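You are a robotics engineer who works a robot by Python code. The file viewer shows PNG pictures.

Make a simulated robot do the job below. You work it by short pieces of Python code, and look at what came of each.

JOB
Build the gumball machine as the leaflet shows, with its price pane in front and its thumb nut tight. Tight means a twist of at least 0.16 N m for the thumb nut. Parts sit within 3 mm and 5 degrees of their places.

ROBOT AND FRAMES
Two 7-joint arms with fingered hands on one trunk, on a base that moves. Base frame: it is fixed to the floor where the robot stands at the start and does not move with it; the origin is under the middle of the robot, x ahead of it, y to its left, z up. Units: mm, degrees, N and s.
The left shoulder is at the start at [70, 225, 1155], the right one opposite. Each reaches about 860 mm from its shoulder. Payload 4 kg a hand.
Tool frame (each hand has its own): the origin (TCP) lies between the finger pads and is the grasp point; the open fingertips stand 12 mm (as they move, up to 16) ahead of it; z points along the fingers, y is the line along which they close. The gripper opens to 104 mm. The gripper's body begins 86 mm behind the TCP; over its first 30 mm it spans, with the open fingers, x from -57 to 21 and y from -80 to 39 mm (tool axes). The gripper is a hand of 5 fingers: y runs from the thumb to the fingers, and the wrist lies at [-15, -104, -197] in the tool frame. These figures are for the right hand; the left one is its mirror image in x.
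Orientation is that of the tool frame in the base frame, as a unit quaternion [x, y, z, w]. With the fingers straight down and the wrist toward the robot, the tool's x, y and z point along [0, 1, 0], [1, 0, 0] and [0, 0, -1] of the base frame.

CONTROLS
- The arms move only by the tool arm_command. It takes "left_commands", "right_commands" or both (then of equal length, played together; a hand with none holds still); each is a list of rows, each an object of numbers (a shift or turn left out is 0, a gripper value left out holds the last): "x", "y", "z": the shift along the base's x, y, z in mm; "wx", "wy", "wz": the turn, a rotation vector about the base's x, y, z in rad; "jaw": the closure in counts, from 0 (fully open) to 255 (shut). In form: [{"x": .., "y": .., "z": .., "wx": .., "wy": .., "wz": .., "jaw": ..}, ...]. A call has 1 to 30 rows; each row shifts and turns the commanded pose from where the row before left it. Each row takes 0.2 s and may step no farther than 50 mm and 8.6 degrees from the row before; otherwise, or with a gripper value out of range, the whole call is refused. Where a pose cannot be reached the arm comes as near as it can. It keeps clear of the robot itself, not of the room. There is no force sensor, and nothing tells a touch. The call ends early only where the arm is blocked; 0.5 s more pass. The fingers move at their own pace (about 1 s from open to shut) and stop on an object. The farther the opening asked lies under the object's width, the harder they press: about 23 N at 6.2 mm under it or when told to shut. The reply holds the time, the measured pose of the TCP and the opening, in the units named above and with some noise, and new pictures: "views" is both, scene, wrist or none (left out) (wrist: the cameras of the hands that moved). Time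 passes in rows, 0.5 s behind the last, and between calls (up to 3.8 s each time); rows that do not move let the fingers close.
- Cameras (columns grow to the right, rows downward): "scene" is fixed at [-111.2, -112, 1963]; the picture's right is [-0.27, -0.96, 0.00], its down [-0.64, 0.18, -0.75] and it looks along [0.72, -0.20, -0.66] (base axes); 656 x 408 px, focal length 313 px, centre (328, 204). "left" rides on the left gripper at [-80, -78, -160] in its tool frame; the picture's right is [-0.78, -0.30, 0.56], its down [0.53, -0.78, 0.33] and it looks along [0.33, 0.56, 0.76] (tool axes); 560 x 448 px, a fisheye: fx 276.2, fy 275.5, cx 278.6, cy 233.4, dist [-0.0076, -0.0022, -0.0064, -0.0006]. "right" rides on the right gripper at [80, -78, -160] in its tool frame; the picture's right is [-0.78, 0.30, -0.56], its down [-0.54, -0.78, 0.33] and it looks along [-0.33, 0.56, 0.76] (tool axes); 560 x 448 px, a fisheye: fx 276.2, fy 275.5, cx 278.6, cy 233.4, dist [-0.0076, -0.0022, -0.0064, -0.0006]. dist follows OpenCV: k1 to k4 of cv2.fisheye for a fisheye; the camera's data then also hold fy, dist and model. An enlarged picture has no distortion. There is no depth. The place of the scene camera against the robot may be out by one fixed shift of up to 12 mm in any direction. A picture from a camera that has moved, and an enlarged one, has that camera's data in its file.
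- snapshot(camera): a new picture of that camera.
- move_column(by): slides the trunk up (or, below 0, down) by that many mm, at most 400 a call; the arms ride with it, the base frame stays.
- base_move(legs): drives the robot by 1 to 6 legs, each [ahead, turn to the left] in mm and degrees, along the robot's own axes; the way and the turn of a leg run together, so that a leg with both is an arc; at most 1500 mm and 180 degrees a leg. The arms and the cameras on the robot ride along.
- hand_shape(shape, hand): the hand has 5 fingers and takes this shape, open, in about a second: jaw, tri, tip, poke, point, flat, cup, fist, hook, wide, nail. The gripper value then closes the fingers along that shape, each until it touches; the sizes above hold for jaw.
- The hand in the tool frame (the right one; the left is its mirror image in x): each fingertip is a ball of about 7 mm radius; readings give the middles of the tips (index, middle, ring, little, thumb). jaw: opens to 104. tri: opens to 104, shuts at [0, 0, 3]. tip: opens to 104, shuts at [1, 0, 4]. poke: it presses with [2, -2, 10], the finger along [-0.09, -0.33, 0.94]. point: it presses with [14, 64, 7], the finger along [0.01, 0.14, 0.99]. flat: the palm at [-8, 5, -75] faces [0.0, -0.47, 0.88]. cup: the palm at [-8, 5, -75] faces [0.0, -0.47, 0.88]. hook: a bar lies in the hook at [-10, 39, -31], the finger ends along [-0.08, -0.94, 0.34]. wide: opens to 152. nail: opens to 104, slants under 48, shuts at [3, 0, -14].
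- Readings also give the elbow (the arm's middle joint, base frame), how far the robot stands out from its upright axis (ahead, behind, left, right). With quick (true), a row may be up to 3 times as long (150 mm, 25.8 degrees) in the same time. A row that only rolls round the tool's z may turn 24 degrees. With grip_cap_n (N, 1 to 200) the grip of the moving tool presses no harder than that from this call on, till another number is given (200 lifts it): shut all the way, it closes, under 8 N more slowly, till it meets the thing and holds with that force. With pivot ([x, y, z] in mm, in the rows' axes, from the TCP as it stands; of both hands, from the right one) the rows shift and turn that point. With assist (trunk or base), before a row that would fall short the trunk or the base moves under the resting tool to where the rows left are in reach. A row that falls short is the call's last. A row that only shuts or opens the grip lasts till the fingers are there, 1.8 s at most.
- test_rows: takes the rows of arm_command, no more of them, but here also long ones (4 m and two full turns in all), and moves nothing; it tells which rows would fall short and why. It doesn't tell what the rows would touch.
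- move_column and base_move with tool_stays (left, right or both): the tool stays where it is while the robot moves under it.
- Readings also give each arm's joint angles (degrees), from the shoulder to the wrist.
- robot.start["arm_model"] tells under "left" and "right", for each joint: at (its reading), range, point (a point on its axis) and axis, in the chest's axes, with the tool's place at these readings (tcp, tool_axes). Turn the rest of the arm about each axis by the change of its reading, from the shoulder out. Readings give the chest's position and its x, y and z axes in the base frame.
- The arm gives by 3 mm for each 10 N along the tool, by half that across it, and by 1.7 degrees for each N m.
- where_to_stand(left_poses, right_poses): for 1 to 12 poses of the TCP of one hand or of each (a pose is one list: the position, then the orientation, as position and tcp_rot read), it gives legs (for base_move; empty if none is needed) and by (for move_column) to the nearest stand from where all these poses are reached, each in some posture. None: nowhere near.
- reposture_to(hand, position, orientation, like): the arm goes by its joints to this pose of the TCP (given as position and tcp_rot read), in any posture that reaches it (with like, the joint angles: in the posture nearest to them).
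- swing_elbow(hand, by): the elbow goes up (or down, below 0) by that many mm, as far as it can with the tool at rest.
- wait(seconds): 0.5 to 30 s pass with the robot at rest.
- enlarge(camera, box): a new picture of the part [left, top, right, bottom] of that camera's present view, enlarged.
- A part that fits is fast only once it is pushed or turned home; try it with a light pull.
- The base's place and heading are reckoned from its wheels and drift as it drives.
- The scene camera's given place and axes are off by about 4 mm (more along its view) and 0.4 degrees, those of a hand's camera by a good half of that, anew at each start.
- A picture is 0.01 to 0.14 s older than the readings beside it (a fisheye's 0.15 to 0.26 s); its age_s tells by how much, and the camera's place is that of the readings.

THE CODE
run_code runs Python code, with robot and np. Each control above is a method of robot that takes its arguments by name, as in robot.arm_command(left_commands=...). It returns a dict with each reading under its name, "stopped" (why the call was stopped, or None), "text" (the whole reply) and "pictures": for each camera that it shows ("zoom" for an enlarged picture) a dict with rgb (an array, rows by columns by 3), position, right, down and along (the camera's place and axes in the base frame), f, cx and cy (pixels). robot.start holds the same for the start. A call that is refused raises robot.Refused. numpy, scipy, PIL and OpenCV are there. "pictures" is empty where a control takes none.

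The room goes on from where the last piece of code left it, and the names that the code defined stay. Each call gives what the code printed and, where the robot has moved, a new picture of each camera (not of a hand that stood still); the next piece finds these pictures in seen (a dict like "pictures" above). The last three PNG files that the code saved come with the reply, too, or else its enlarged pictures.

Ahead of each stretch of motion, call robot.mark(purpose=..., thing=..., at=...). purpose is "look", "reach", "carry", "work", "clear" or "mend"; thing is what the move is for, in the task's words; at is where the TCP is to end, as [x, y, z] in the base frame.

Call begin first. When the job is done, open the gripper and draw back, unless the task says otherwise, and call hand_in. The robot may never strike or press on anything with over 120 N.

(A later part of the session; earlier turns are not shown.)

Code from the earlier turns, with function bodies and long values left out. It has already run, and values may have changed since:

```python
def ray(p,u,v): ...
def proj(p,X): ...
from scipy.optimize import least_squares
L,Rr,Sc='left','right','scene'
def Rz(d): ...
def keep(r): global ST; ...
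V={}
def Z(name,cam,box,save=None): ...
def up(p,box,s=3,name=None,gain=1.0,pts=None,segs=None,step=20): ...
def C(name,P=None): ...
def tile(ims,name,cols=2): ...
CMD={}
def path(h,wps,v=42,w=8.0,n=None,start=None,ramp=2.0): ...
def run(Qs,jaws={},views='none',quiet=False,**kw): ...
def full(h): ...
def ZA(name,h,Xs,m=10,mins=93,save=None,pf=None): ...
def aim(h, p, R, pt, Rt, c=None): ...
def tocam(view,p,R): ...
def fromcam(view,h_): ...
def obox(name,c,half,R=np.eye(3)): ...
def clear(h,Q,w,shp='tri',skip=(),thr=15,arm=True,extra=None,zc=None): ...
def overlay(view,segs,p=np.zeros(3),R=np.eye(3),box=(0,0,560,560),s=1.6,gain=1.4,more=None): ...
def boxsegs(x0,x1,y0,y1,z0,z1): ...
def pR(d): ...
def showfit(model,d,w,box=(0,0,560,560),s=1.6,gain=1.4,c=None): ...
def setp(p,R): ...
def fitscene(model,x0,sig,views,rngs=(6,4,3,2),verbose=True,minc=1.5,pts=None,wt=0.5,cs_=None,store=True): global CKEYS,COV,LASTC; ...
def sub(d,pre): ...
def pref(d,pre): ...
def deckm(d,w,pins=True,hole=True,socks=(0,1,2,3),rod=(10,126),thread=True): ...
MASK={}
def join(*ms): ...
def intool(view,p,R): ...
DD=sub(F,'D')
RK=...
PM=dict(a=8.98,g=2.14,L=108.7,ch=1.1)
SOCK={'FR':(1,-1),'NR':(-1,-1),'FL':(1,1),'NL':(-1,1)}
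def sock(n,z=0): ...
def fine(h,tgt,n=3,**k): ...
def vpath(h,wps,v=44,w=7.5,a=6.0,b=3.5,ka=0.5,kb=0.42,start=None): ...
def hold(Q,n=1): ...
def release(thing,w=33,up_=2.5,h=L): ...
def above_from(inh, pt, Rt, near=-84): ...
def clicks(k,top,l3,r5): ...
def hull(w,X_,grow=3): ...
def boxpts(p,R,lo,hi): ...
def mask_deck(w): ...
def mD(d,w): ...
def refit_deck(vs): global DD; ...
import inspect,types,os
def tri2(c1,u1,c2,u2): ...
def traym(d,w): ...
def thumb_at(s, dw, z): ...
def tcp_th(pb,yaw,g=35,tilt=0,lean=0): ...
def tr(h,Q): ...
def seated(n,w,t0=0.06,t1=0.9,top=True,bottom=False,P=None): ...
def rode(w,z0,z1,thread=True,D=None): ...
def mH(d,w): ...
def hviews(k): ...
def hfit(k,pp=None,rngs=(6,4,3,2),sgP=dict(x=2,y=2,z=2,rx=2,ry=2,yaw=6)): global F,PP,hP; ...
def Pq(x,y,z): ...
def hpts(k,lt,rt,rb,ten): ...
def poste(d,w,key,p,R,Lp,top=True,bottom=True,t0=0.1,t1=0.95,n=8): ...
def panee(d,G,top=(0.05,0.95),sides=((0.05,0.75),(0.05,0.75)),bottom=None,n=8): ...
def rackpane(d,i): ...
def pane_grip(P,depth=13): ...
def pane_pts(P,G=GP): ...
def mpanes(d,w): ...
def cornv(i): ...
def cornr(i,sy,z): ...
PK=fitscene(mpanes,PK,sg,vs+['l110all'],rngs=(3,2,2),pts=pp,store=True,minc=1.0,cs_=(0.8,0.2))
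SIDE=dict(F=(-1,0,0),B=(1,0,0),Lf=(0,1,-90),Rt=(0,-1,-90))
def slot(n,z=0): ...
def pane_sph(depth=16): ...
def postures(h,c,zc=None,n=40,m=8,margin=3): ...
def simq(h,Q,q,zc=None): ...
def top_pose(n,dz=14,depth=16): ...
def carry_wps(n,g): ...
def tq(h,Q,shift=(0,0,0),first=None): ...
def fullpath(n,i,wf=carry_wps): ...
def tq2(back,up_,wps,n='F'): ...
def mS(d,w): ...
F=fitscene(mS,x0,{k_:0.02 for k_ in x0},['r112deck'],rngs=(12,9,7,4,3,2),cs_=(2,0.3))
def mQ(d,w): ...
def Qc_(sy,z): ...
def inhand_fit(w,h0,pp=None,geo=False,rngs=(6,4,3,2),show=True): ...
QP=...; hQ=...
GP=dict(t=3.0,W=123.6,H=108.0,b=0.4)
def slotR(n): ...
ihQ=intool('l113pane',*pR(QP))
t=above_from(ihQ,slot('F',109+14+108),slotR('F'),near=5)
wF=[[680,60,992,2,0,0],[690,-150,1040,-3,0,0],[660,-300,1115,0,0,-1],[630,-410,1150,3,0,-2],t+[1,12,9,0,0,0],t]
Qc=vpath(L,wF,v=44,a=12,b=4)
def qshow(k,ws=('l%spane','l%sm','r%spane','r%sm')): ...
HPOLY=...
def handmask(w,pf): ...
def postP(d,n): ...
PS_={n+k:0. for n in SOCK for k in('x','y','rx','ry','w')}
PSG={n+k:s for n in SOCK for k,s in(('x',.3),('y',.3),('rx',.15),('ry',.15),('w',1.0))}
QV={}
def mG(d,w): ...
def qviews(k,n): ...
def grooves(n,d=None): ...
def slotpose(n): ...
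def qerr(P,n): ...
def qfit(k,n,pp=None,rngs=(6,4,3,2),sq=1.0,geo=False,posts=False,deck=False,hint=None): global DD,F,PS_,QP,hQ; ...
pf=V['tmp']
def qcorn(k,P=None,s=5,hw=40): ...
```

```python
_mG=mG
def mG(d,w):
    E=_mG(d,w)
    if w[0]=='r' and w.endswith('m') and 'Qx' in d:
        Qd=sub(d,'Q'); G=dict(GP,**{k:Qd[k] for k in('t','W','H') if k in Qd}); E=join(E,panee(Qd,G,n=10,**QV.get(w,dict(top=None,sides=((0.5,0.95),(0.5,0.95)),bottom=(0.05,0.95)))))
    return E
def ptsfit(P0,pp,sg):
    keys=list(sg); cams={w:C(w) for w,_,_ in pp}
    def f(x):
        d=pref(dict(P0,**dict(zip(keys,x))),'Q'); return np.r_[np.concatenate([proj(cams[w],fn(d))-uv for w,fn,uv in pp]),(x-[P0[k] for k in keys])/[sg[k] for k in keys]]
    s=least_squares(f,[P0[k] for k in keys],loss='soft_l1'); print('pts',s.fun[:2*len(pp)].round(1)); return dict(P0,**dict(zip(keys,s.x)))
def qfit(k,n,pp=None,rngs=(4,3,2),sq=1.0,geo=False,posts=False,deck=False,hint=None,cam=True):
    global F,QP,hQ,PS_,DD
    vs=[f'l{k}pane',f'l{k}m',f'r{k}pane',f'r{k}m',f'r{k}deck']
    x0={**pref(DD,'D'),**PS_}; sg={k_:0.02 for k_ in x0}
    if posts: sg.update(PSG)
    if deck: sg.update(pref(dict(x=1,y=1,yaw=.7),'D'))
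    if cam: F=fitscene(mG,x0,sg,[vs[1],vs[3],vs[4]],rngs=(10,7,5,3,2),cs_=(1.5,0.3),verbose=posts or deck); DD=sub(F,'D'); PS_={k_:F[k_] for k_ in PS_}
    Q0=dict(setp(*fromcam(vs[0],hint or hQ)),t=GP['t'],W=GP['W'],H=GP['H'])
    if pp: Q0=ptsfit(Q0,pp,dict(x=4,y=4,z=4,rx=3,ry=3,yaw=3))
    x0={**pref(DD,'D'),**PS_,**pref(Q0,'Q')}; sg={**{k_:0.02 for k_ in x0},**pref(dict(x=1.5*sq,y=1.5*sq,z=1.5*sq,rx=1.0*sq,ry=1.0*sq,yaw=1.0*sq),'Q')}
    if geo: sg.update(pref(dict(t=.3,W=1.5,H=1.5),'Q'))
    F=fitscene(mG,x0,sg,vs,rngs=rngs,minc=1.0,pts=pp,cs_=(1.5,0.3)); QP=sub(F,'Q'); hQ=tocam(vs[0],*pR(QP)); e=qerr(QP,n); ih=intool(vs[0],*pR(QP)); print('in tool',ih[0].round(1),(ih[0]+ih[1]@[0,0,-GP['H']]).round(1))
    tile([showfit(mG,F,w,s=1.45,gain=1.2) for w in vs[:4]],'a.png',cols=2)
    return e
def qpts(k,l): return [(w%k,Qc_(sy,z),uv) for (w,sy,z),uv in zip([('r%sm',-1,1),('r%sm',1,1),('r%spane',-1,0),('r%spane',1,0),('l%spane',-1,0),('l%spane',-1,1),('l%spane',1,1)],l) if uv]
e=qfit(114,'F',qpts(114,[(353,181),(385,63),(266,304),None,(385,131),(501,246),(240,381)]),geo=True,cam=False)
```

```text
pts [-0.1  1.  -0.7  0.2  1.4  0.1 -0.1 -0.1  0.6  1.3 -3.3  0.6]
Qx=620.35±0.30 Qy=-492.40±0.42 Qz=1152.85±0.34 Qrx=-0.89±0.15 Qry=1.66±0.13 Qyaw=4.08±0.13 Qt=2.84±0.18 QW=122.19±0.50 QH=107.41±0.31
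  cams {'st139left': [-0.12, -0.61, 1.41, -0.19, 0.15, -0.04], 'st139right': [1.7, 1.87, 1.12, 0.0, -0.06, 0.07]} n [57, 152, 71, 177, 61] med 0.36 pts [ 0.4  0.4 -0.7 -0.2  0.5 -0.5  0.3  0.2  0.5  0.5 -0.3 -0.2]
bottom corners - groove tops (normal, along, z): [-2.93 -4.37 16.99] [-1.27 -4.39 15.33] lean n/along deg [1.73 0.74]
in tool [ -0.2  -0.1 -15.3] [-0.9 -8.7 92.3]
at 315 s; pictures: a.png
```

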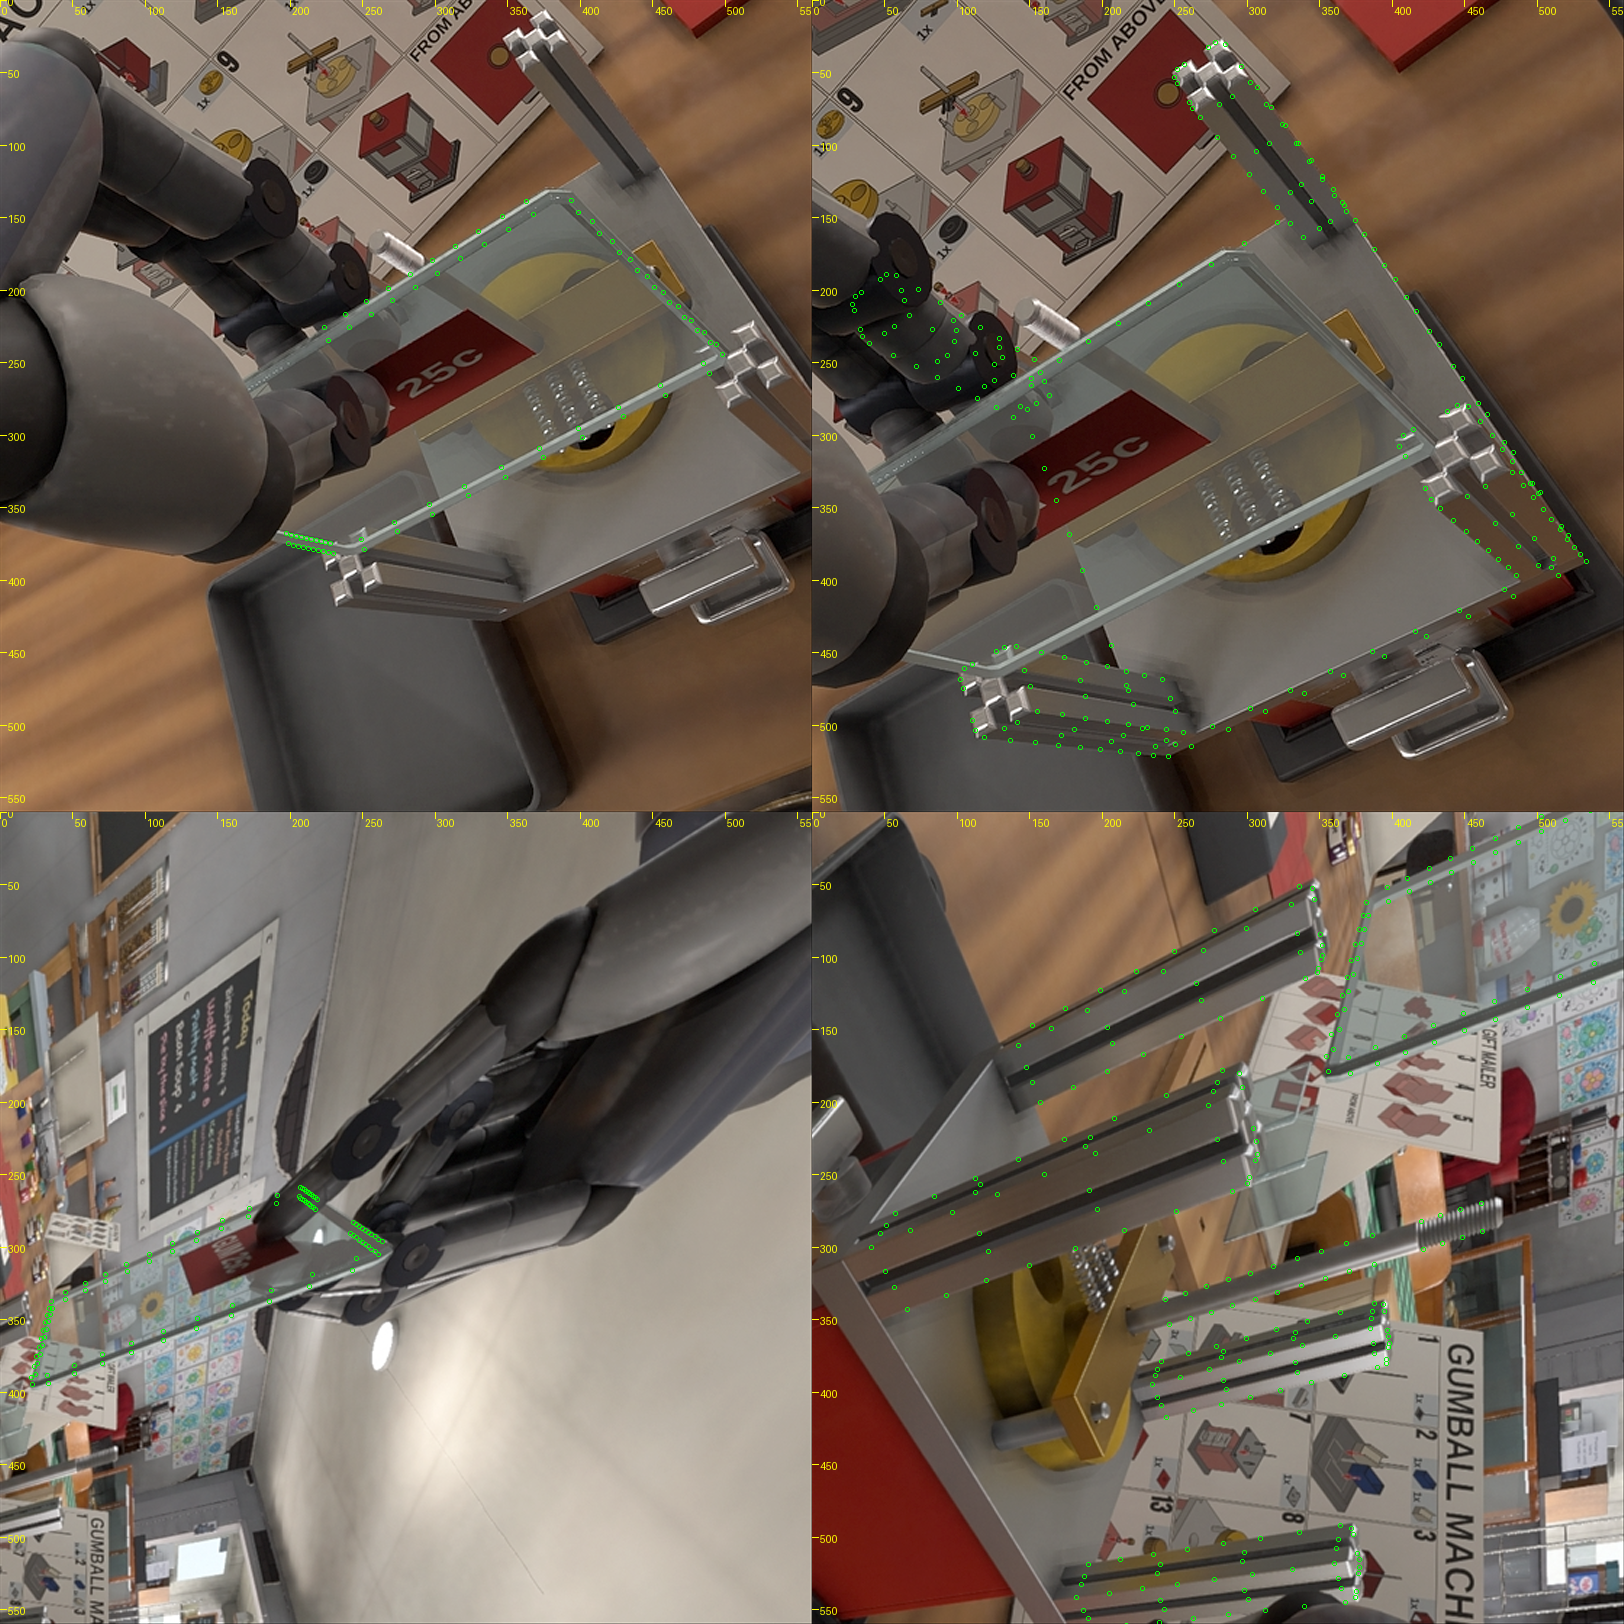

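```python
GP=dict(t=2.9,W=122.6,H=107.4,b=0.4)
def qaim(P,n,z,dn=0,da=0):
    m,Rs,yaw=slotpose(n); p,R=pR(P); return aim(L,p,R,m+Rs@[dn,da,z+GP['H']],Rs)
tgt=qaim(QP,'F',4.0); print(CMD[L],tgt)
fine(L,tgt,n=3)
qviews(115,'F'); e=qfit(115,'F',rngs=(4,3,2),sq=0.7); qcorn_=None
```

```text
[ 619.79 -489.88 1137.89    4.74    0.36    2.48] [ 618.79 -486.77 1125.81    5.47   -0.39    4.2 ]
left at [ 618.9 -489.4 1125.2    5.3   -0.     4.6] err [ 0.1 -2.6 -0.6 -0.2  0.4  0.4] w 0.1 q [ 106.    2.  -99.  116.   70. -103.  130.] elb [ 647. -226. 1389.] zc 1297.4
Qx=618.60±0.32 Qy=-490.42±0.39 Qz=1140.98±0.29 Qrx=-0.55±0.21 Qry=-0.23±0.17 Qyaw=4.97±0.13
  cams {'st140left': [-0.69, -1.32, 1.08, 0.09, 0.1, -0.28], 'st140right': [1.13, 1.65, 1.05, 0.02, -0.13, 0.02]} n [57, 155, 55, 186, 59] med 0.37 pts 
bottom corners - groove tops (normal, along, z): [ 0.02 -1.94  4.86] [-0.19 -1.94  3.64] lean n/along deg [-0.18  0.57]
in tool [ -0.7  -0.6 -15.5] [-2.2 -8.9 91.6]
at 316 s; pictures: scene, left, a.png
```

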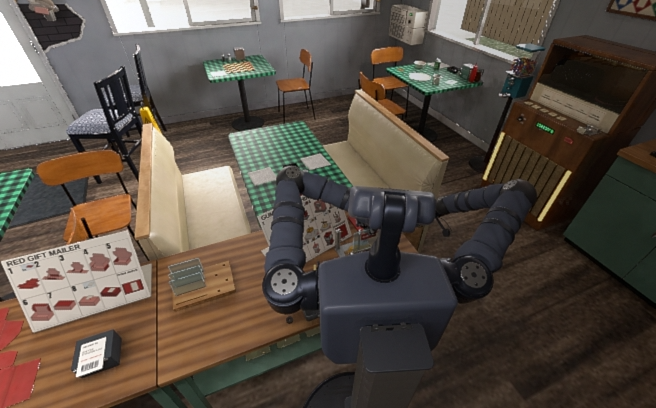

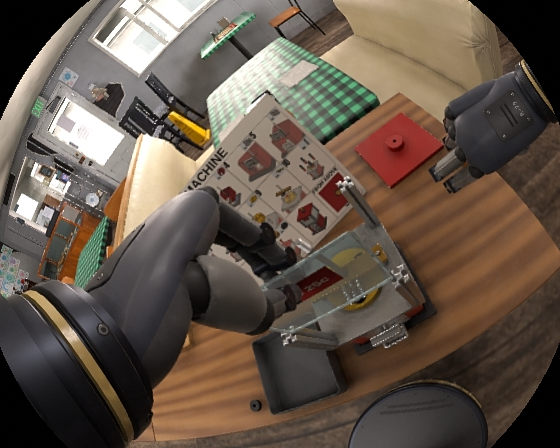

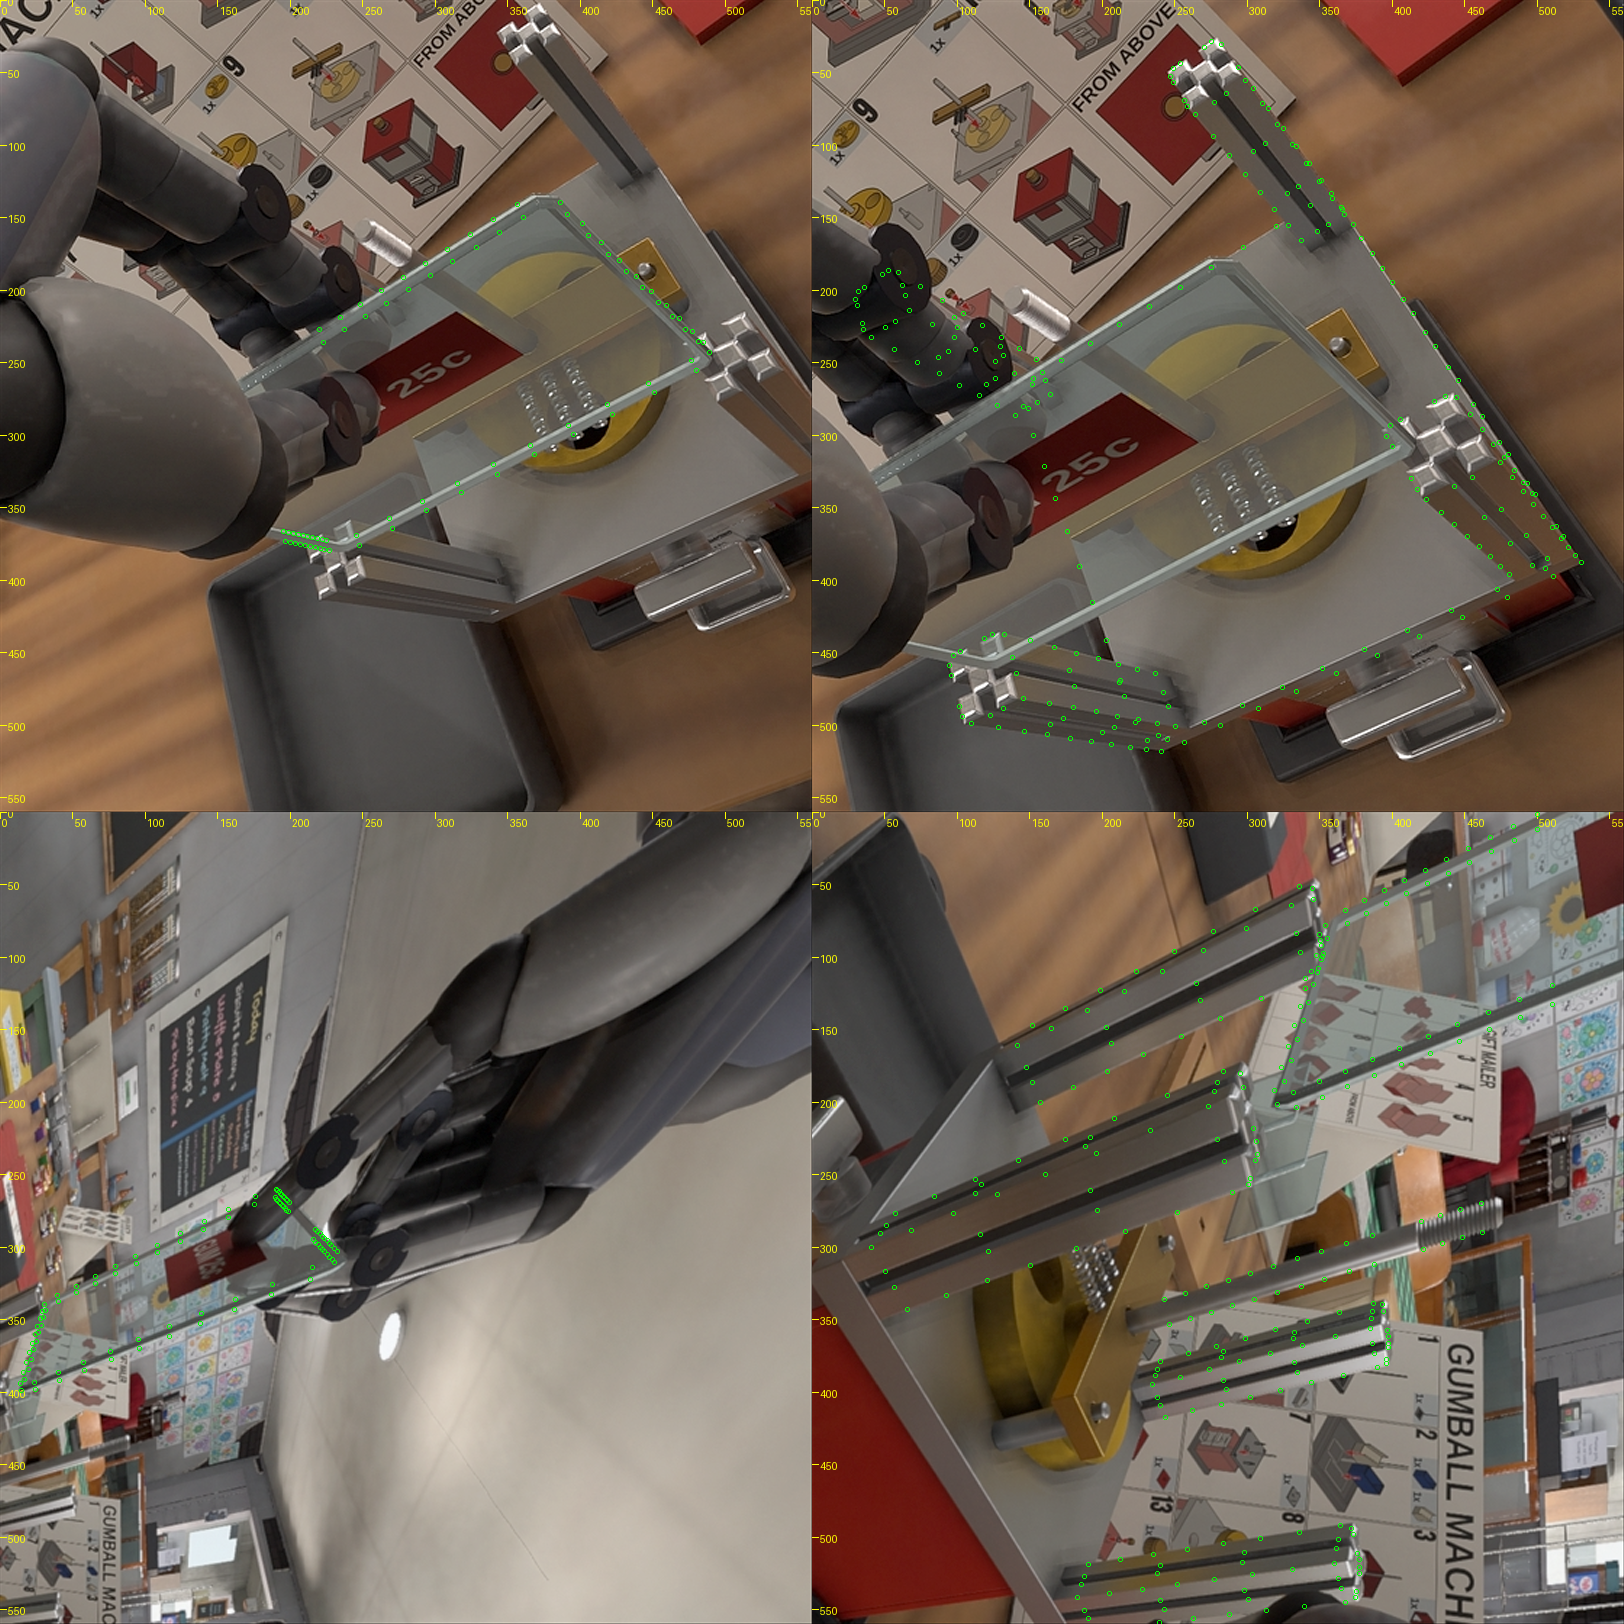

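```python
tgt=qaim(QP,'F',3.0,da=-0.2); print(tgt)
Q=np.vstack([[tgt],path(L,[tgt-[0,0,21,0,0,0]],v=5,start=tgt,ramp=1.5)]); run({L:hold(Q)})
qviews(116,'F'); QV['r116m']=dict(top=None,sides=((0.3,0.75),(0.3,0.75)),bottom=(0.3,0.9)); e=qfit(116,'F',rngs=(4,3,2),sq=0.7)
```

```text
[ 619.11 -485.92 1124.6     5.33   -0.96    4.03]
left at [ 618.6 -488.9 1103.8    5.2   -0.7    4.3] err [-0.5 -3.   0.2 -0.2  0.3  0.3] w 0.1 q [ 104.    1. -101.  115.   68. -102.  131.] elb [ 655. -230. 1372.] zc 1297.4
Qx=619.15±0.27 Qy=-490.04±0.34 Qz=1119.46±0.26 Qrx=-0.30±0.17 Qry=0.30±0.17 Qyaw=5.38±0.11
  cams {'st141left': [-0.79, -1.72, 1.97, -0.07, 0.15, 0.02], 'st141right': [0.91, 1.38, 0.97, 0.05, -0.16, 0.08]} n [55, 152, 60, 206, 58] med 0.31 pts 
bottom corners - groove tops (normal, along, z): [  0.11  -1.05 -16.98] [ -1.    -1.06 -17.56] lean n/along deg [0.32 0.27]
in tool [ -1.2  -0.9 -15.9] [-3.2 -9.9 91.1]
at 318 s; pictures: scene, left, a.png
```

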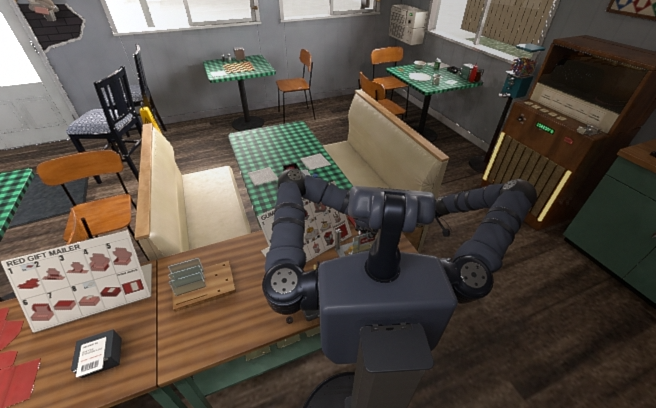

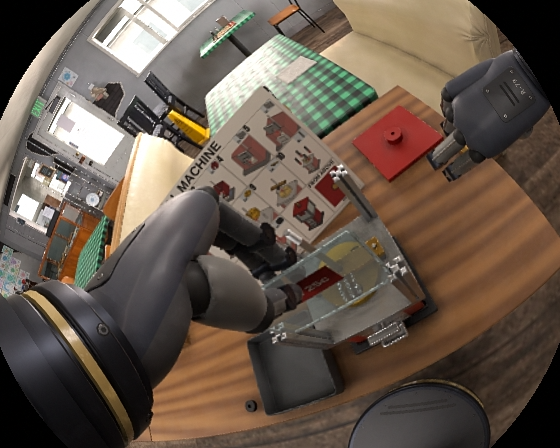

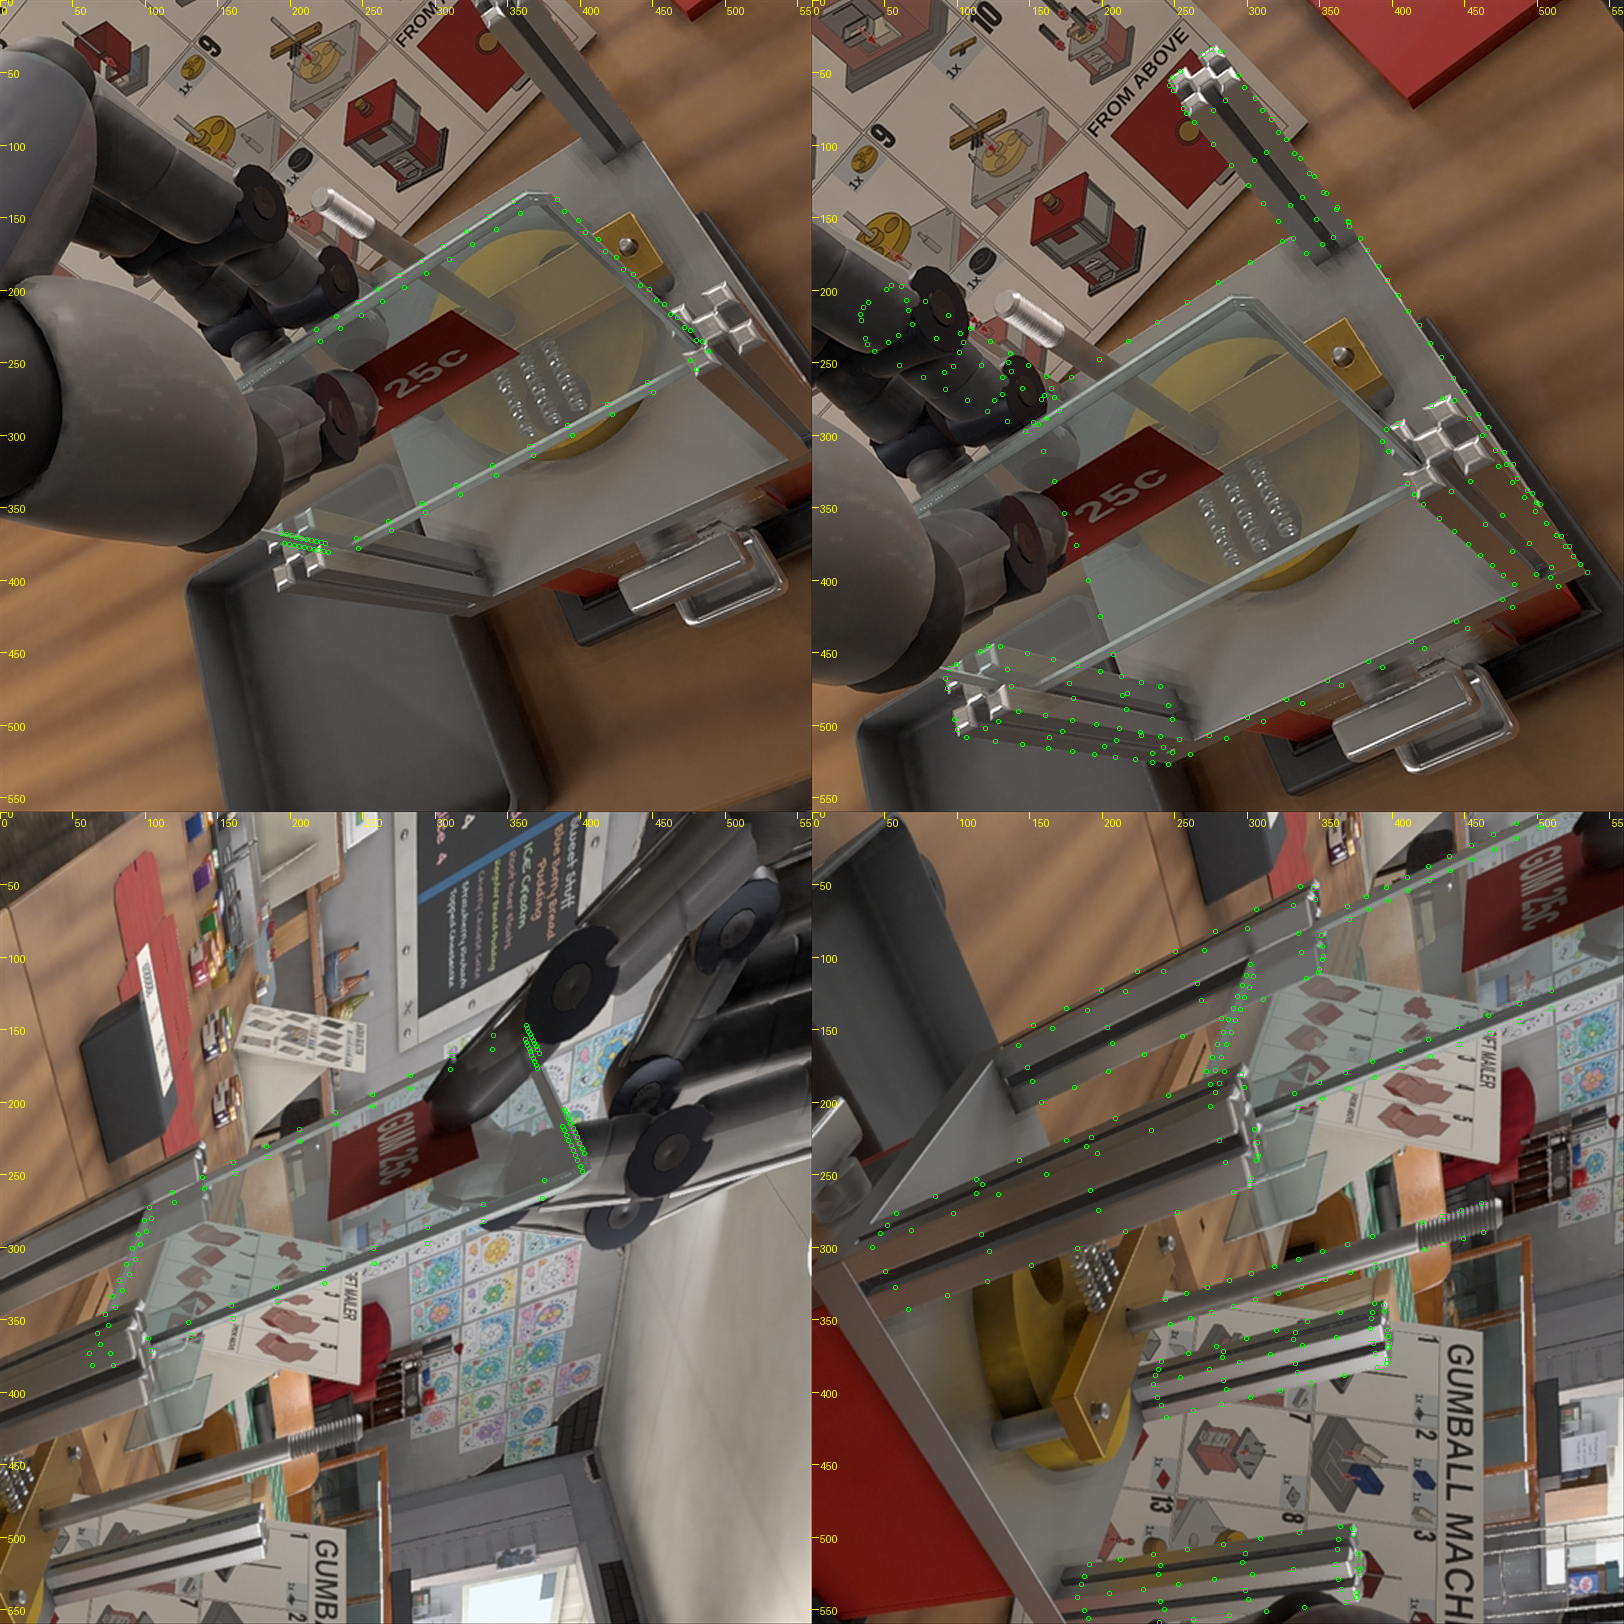

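```python
tg=CMD[L]+[0.3,0,-91.6,0,0,0]
Q=vpath(L,[tg],v=14,a=7,b=3); clear(L,Q,3,thr=20); print(len(Q))
run({L:hold(Q)})
qviews(117,'F'); QV['r117m']=dict(top=(0.05,0.3),sides=(None,None),bottom=(0.3,0.9)); QV['l117pane']=dict(top=(0.08,0.42),sides=(None,None),bottom=(0.15,0.9)); QV['r117pane']=dict(top=[(0.05,0.3),(0.6,0.9)],sides=(None,None),bottom=(0.3,0.9))
e=qfit(117,'F',rngs=(4,3,2),sq=0.5)
```

```text
clear: all > 20
9
left at [ 619.1 -488.  1013.6    5.3   -0.6    4.6] err [-0.3 -2.1  1.6 -0.   0.4  0.5] w 0.1 q [  95.   -2. -111.  113.   57.  -98.  136.] elb [ 660. -245. 1320.] zc 1298.1
Qx=619.47±0.50 Qy=-489.81±0.75 Qz=1029.07±0.46 Qrx=-0.29±0.36 Qry=0.37±0.21 Qyaw=5.34±0.32
  cams {'st142left': [0.32, -1.1, 1.81, -0.16, 0.18, 0.16], 'st142right': [1.13, 1.7, 1.29, 0.11, -0.1, 0.05]} n [27, 120, 35, 183, 62] med 0.33 pts 
bottom corners - groove tops (normal, along, z): [   0.27   -0.83 -107.38] [  -0.76   -0.84 -107.94] lean n/along deg [0.39 0.26]
in tool [ -1.2  -0.6 -15.8] [ -2.9 -10.1  91.2]
at 320 s; pictures: scene, left, a.png
```

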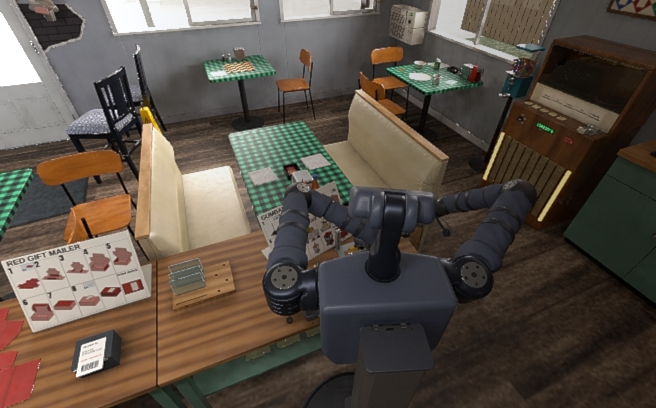

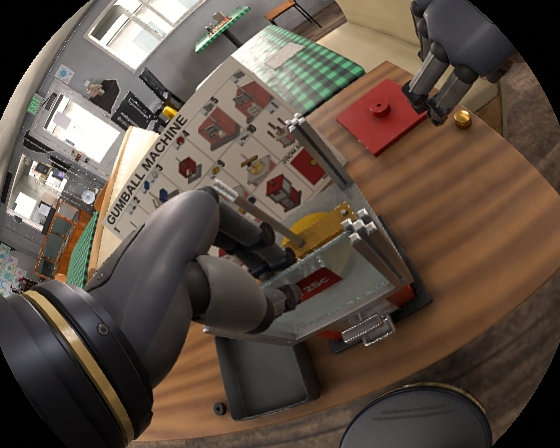

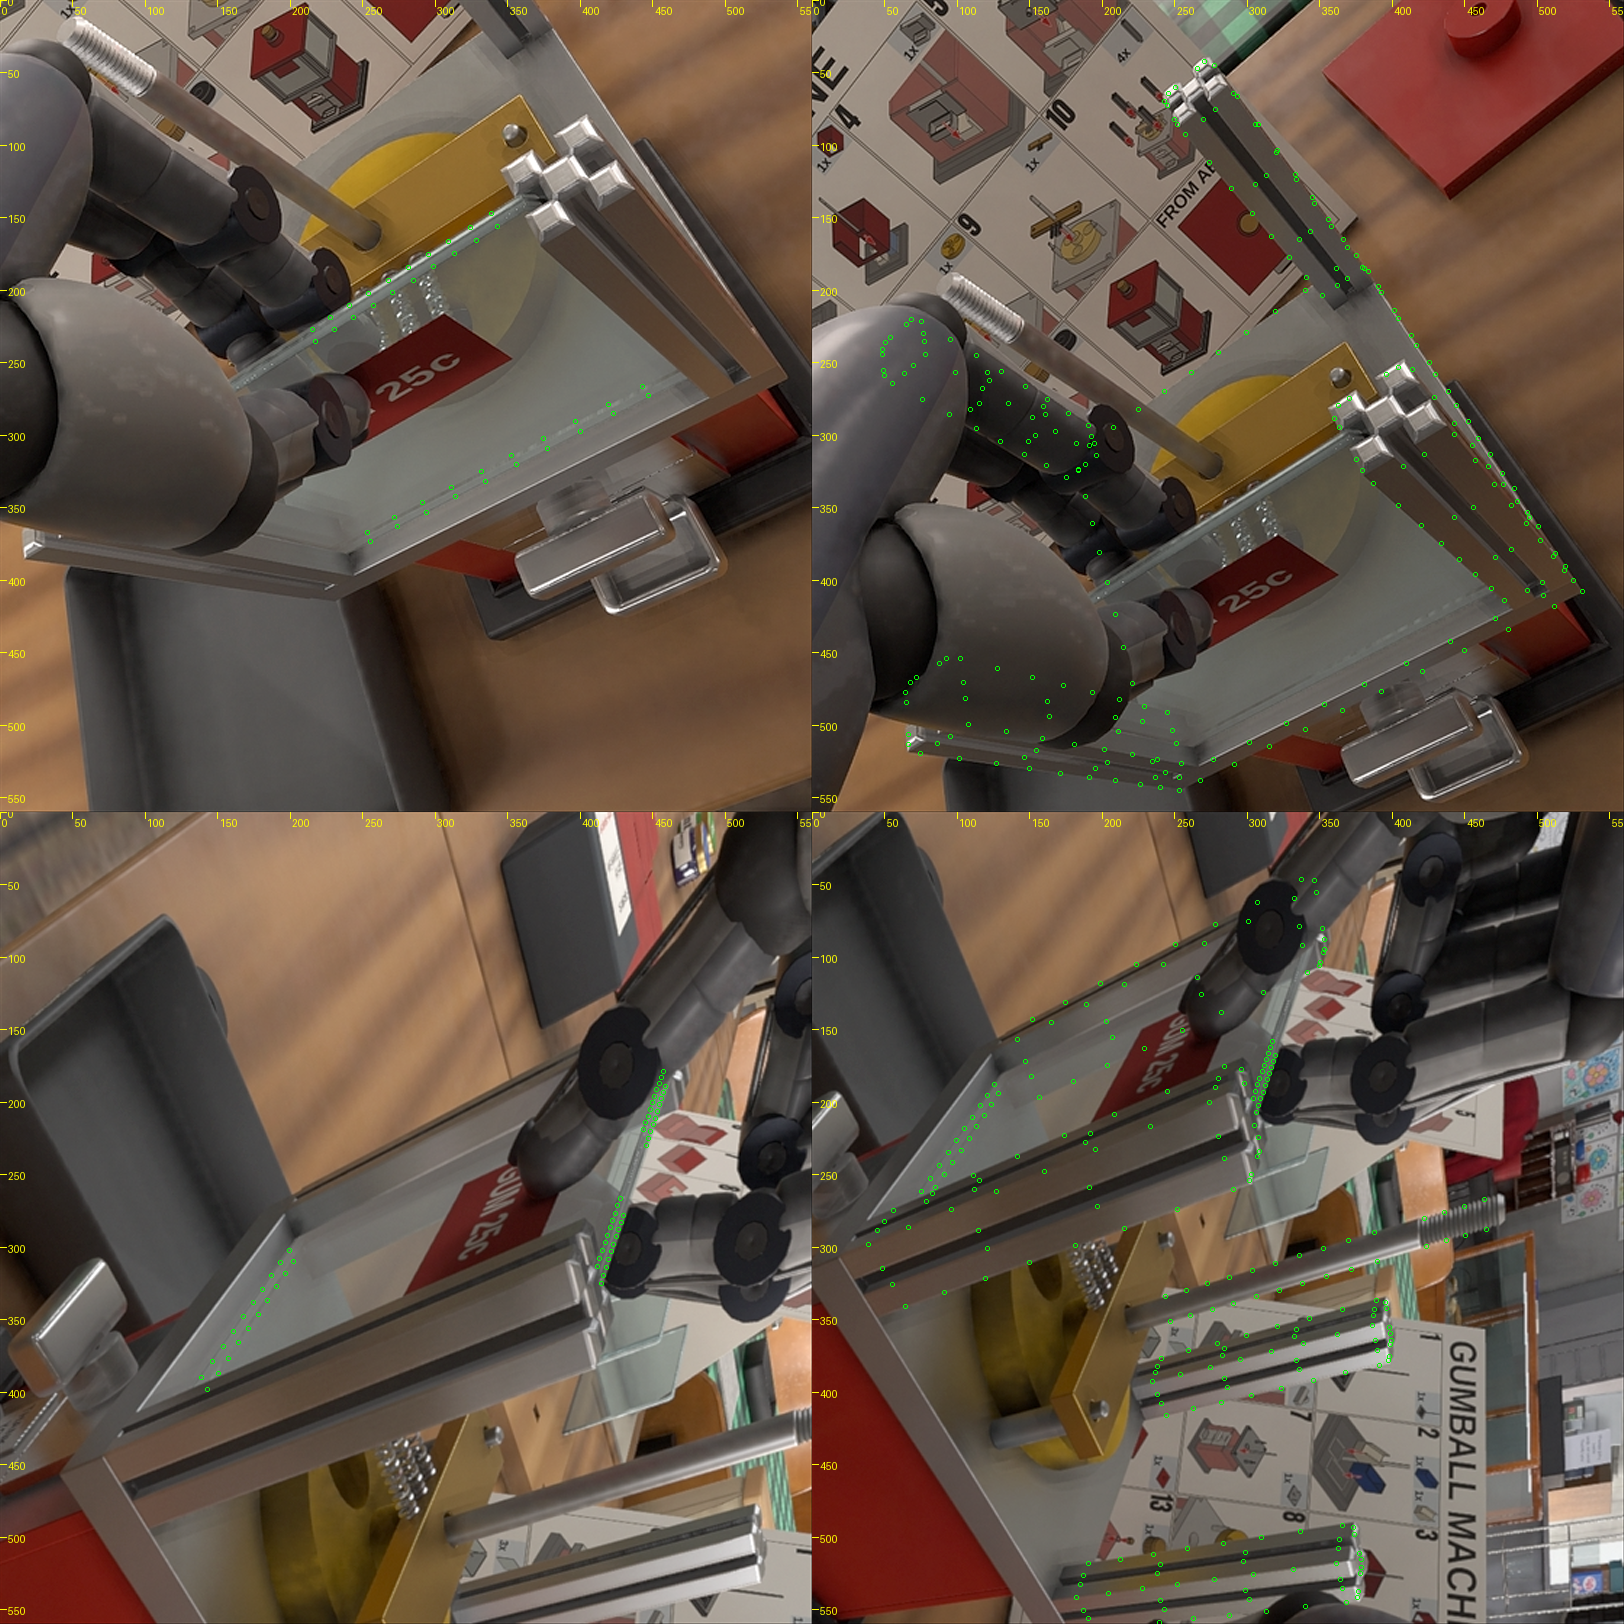

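```python
pf=full(L); ZA('l117lid',L,[[982+a*95,-662+b*95,790] for a in(1,-1) for b in(1,-1)],m=4,pf=pf); ZA('l117nut',L,[[850,-765,790]],pf=pf); ZA('l117wash',L,[[548,-151,786]],pf=pf)
r=keep(robot.arm_command(left_commands=[{'z':-1.8},{'z':0.0}],views='none')); CMD[L]=CMD[L]+[0,0,-1.8,0,0,0]
release('price pane',w=22,up_=0)
m,Rs,_=slotpose('F'); obox('paneF',m-[0,0,54],(1.5,62,54),Rs)
def mpanes(d,w):
    if w=='l112rack': return join(*[panee(rackpane(d,i),d,top=(0.05,0.95),sides=((0.06,0.75),(0.06,0.75))) for i in (1,2,3)])
    return join(*[panee(rackpane(d,i),d,top=(0.05,0.45),sides=((0.06,0.75),None)) for i in PANES])
PANES=[1,2,3]
def cornv(i,sy=-1): return lambda d:(lambda p,R:p+R@np.array([0,sy*(d['W']/2-0.4),-0.4]))(*pR(rackpane(d,i)))
pp=[('l112rack',cornv(i),uv) for i,uv in zip((1,2,3),[(271,249),(240,206),(212,166)])]+[('l112rack',cornv(i,1),uv) for i,uv in zip((1,2,3),[(77,410),(63,363),(50,314)])]
hp=[('l112rack',(lambda d,i=i:[RK[f'x{i}']+d['ox'],RK[f'y{i}']+d['oy'],801.4]),uv) for i,uv in enumerate([(476,360),(387,264),(501,257),(410,179)])]
x0=dict(PK,W=122.6,ox=0,oy=0,z=894.0); sg=dict({k:0.02 for k in x0},x=1.5,y=1.5,z=0.7,ox=1.5,oy=1.5,**{f'dx{i}':4 for i in PANES},**{f'dy{i}':1 for i in PANES})
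P2=fitscene(mpanes,x0,sg,[],rngs=(0,),pts=pp+hp,store=False,cs_=(0.8,0.15))
P2=fitscene(mpanes,P2,sg,['l112rack'],rngs=(3,2),pts=pp+hp,store=False,minc=1.0,cs_=(0.8,0.15))
for i in PANES: print(i,{k:round(v,1) for k,v in rackpane(P2,i).items()})
showfit(mpanes,P2,'l112rack').save('a.png')
```

```text
left at [ 619.  -488.1 1011.8    5.3   -0.8    4.4] err [-0.4 -2.2  1.6 -0.   0.2  0.4] w 21.5 q [  94.   -2. -112.  113.   57.  -98.  136.] elb [ 656. -243. 1315.] zc 1298.9

x=745.92±1.25 y=223.69±0.88 z=893.61±0.57 dx1=4.75±1.45 dx2=-0.50±1.51 dx3=-0.37±1.61 dy1=0.34±0.62 dy2=0.33±0.62 dy3=-0.28±0.63 ox=-1.35±0.92 oy=-0.23±0.85
  cams {'st137left': [-0.44, -0.35, -0.68, -0.12, 0.15, -0.07]} n [] med 0.94 pts [ 1.3  0.3  0.8  0.7 -0.2 -0.6 -1.4 -0.3 -0.6 -0.8 -0.3  0.6 -0.4  0.  -0.6  0.   0.3 -0.5  0.5  0.1]
x=745.56±1.06 y=223.64±0.87 z=893.24±0.55 dx1=5.36±1.18 dx2=-0.18±1.25 dx3=-0.05±1.34 dy1=0.41±0.59 dy2=0.27±0.58 dy3=-0.29±0.60 ox=-1.57±0.90 oy=-0.35±0.84
  cams {'st137left': [-0.42, -0.33, -0.37, -0.14, 0.11, -0.1]} n [90] med 0.78 pts [ 0.9  0.6  0.9  1.1 -0.3 -0.1 -1.7 -0.2 -0.7 -0.4 -0.5  1.  -0.2  0.1 -0.7  0.1  0.4 -0.4  0.4  0.2]
1 {'x': np.float64(794.8), 'y': np.float64(229.3), 'z': np.float64(893.2), 'yaw': 6.1, 'ry': np.float64(3.1), 'rx': 0}
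2 {'x': np.float64(833.3), 'y': np.float64(233.2), 'z': np.float64(893.2), 'yaw': 6.1, 'ry': np.float64(-0.1), 'rx': 0}
3 {'x': np.float64(877.4), 'y': np.float64(237.4), 'z': np.float64(893.2), 'yaw': 6.1, 'ry': np.float64(-0.0), 'rx': 0}
at 322 s; pictures: scene, left, a.png
```

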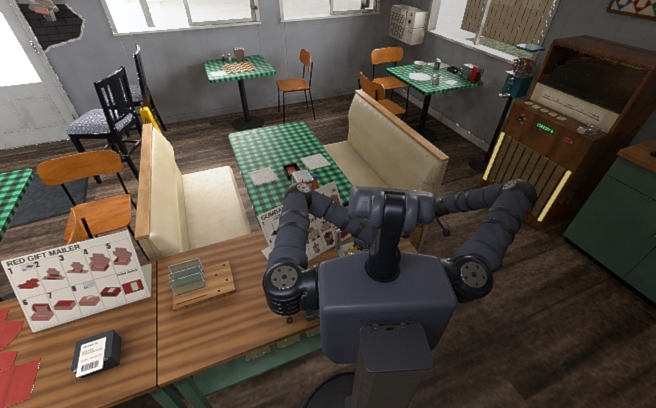

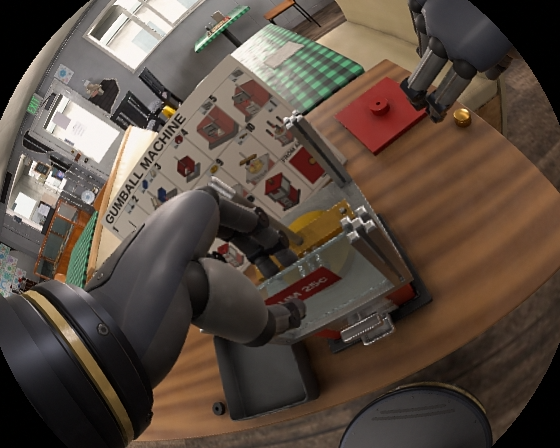

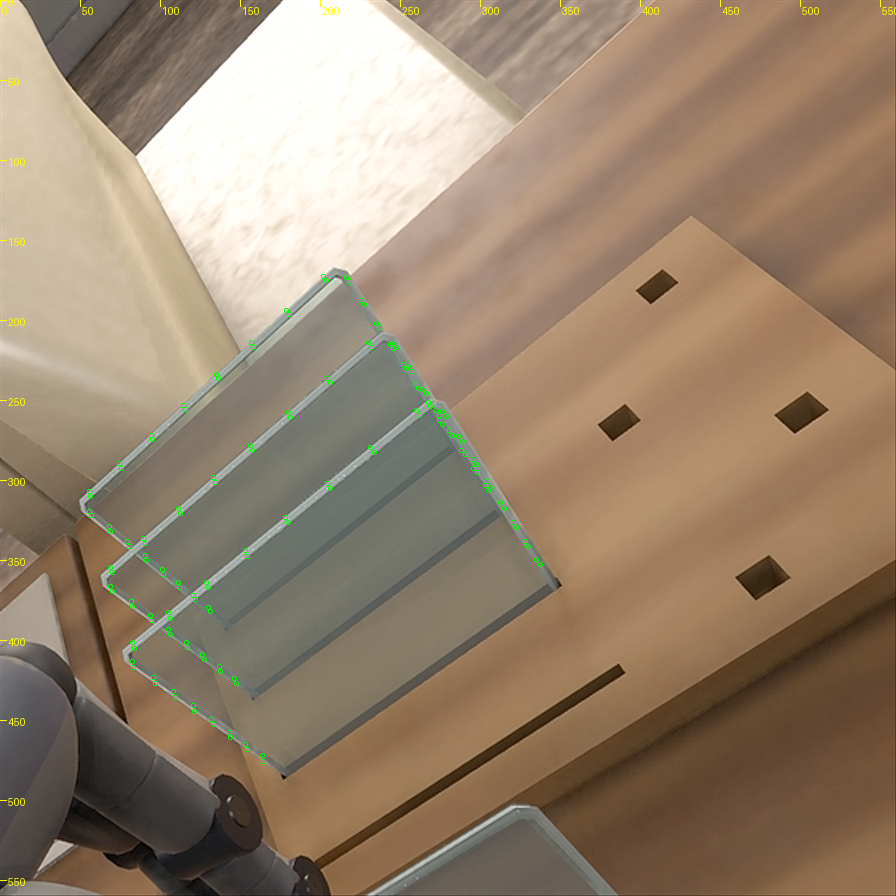

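```python
PK=P2
def pgrip(i,lean=2.5,depth=15.5):
    P=rackpane(PK,i); p,R=pR(P); return np.r_[p+R@[0,0,-depth]+Rz(P['yaw'])@[1.2,0,0],P['yaw'],0,lean]
def ret_wps(n,g):
    c=CMD[L].copy(); a=[c+[0,0,30,0,0,0]]
    mid={'F':[[632,-425,1072,3,0,2],[672,-290,1050,-2,0,0],[725,-130,1000,-3,0,0]],
         'B':[[752,-410,1075,3,0,2],[755,-280,1050,-2,0,0],[765,-130,1000,-3,0,0]],
         'Lf':[[690,-345,1062,-76,0,2],[720,-220,1030,-52,0,0],[750,-80,990,-26,0,0]],
         'Rt':[[700,-520,1100,-84,0,2],[705,-400,1108,-76,0,0],[725,-220,1045,-50,0,0],[750,-80,995,-26,0,0]]}[n]
    return a+mid+[[g[0]-8,120,955,g[3]-4,0,g[5]],g+[0,-8,44,0,0,0],g+[0,0,20,0,0,0],g]
def top_pose(n,dz=12): 
    m,Rs,yaw=slotpose(n); return above_from(ihQ,m+[0,0,dz+GP['H']],Rs,near=yaw)
ihQ=intool('l116pane',*fromcam('l116pane',hQ)); print(ihQ)
def carry_wps(n,g):
    t=top_pose(n); a=[g+[0,0,22,0,0,0],g+[-3,-40,52,0,0,0]]; x1=g[0]*0.5+360; ln=t[5]
    if n=='B': return a+[[x1,20,965,0,0,ln],[755,-140,1020,-3,0,ln],[755,-260,1115,0,0,ln],[752,-360,1148,3,0,ln],t+[0,12,9,0,0,0],t]
    if n=='Lf': return a+[[x1,40,960,-8,0,ln],[730,-120,1010,-36,0,ln],[702,-265,1100,-66,0,ln],[684,-365,1146,-81,0,ln],t+[0,5,7,0,0,0],t]
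    if n=='Rt': return a+[[x1,40,960,-8,0,ln],[730,-120,1020,-36,0,ln],[710,-270,1125,-64,0,ln],[698,-410,1184,-80,0,ln],[693,-515,1180,-85,0,ln],t+[0,1,12,0,0,0],t]
print([slotpose(n)[2] for n in SIDE]); print([top_pose(n).round(1) for n in SIDE])
g1=pgrip(1,lean=1); Qr=vpath(L,ret_wps('F',g1),v=47,a=9,b=4); clear(L,Qr,22,thr=25); print(len(Qr),tq(L,Qr))
for n in('Lf','B','Rt'):
    Qc=vpath(L,carry_wps(n,g1),start=g1,v=44,a=6,b=4); clear(L,Qc,3,extra=pane_sph(),thr=30,skip=('pane1',)); print(n,len(Qc),tq(L,np.vstack([Qr[1::2],[g1],Qc[1::2],[top_pose(n)-[0,0,z,0,0,0] for z in(0,120)]])))
```

```text
(array([ -1.22,  -0.62, -15.75]), array([[-0.  ,  1.  ,  0.02],
       [ 1.  , -0.  ,  0.09],
       [ 0.09,  0.02, -1.  ]]))
[np.float64(4.859689131710951), np.float64(4.933762620140811), np.float64(-85.06450017268521), np.float64(-84.95076432153618)]
[array([ 620.8, -487.9, 1133.1,    4.8,   -0.9,    5.1]), array([ 752.4, -476.4, 1133.2,    4.9,   -0.9,    5.1]), array([ 680.8, -420. , 1133.1,  -85.1,   -0.9,    5.1]), array([ 692. , -551.3, 1133.2,  -85. ,   -0.9,    5.1])]
clear: fing/pane2 -2@23, thumb/pane1 3@23, thumb/paneF 8@0, fing/paneF 10@0, fing/pane1 13@21, curl/pane2 18@23, curl/pane1 19@23, fing/rod 19@0, curl/paneF 25@0
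24 ok
clear: held/rackb -6@0, fing/pane2 8@0, held/pNL 13@22, held/table 13@0, held/pFL 13@22, held/paneF 14@22, curl/pane2 25@0, held/pane2 30@1
Lf 23 ok
clear: held/rackb -6@0, fing/pane2 8@0, held/pFR 12@23, held/table 13@0, held/pFL 13@23, curl/pane2 25@0, held/pane2 30@1
B 24 ok
clear: held/rackb -6@0, fing/pane2 8@0, held/pNR 12@26, held/table 13@0, held/pFR 14@26, held/rod 18@20, held/paneF 19@26, curl/pane2 25@0, held/pane2 30@1
Rt 27 ok
at 322 s; pictures: scene
```

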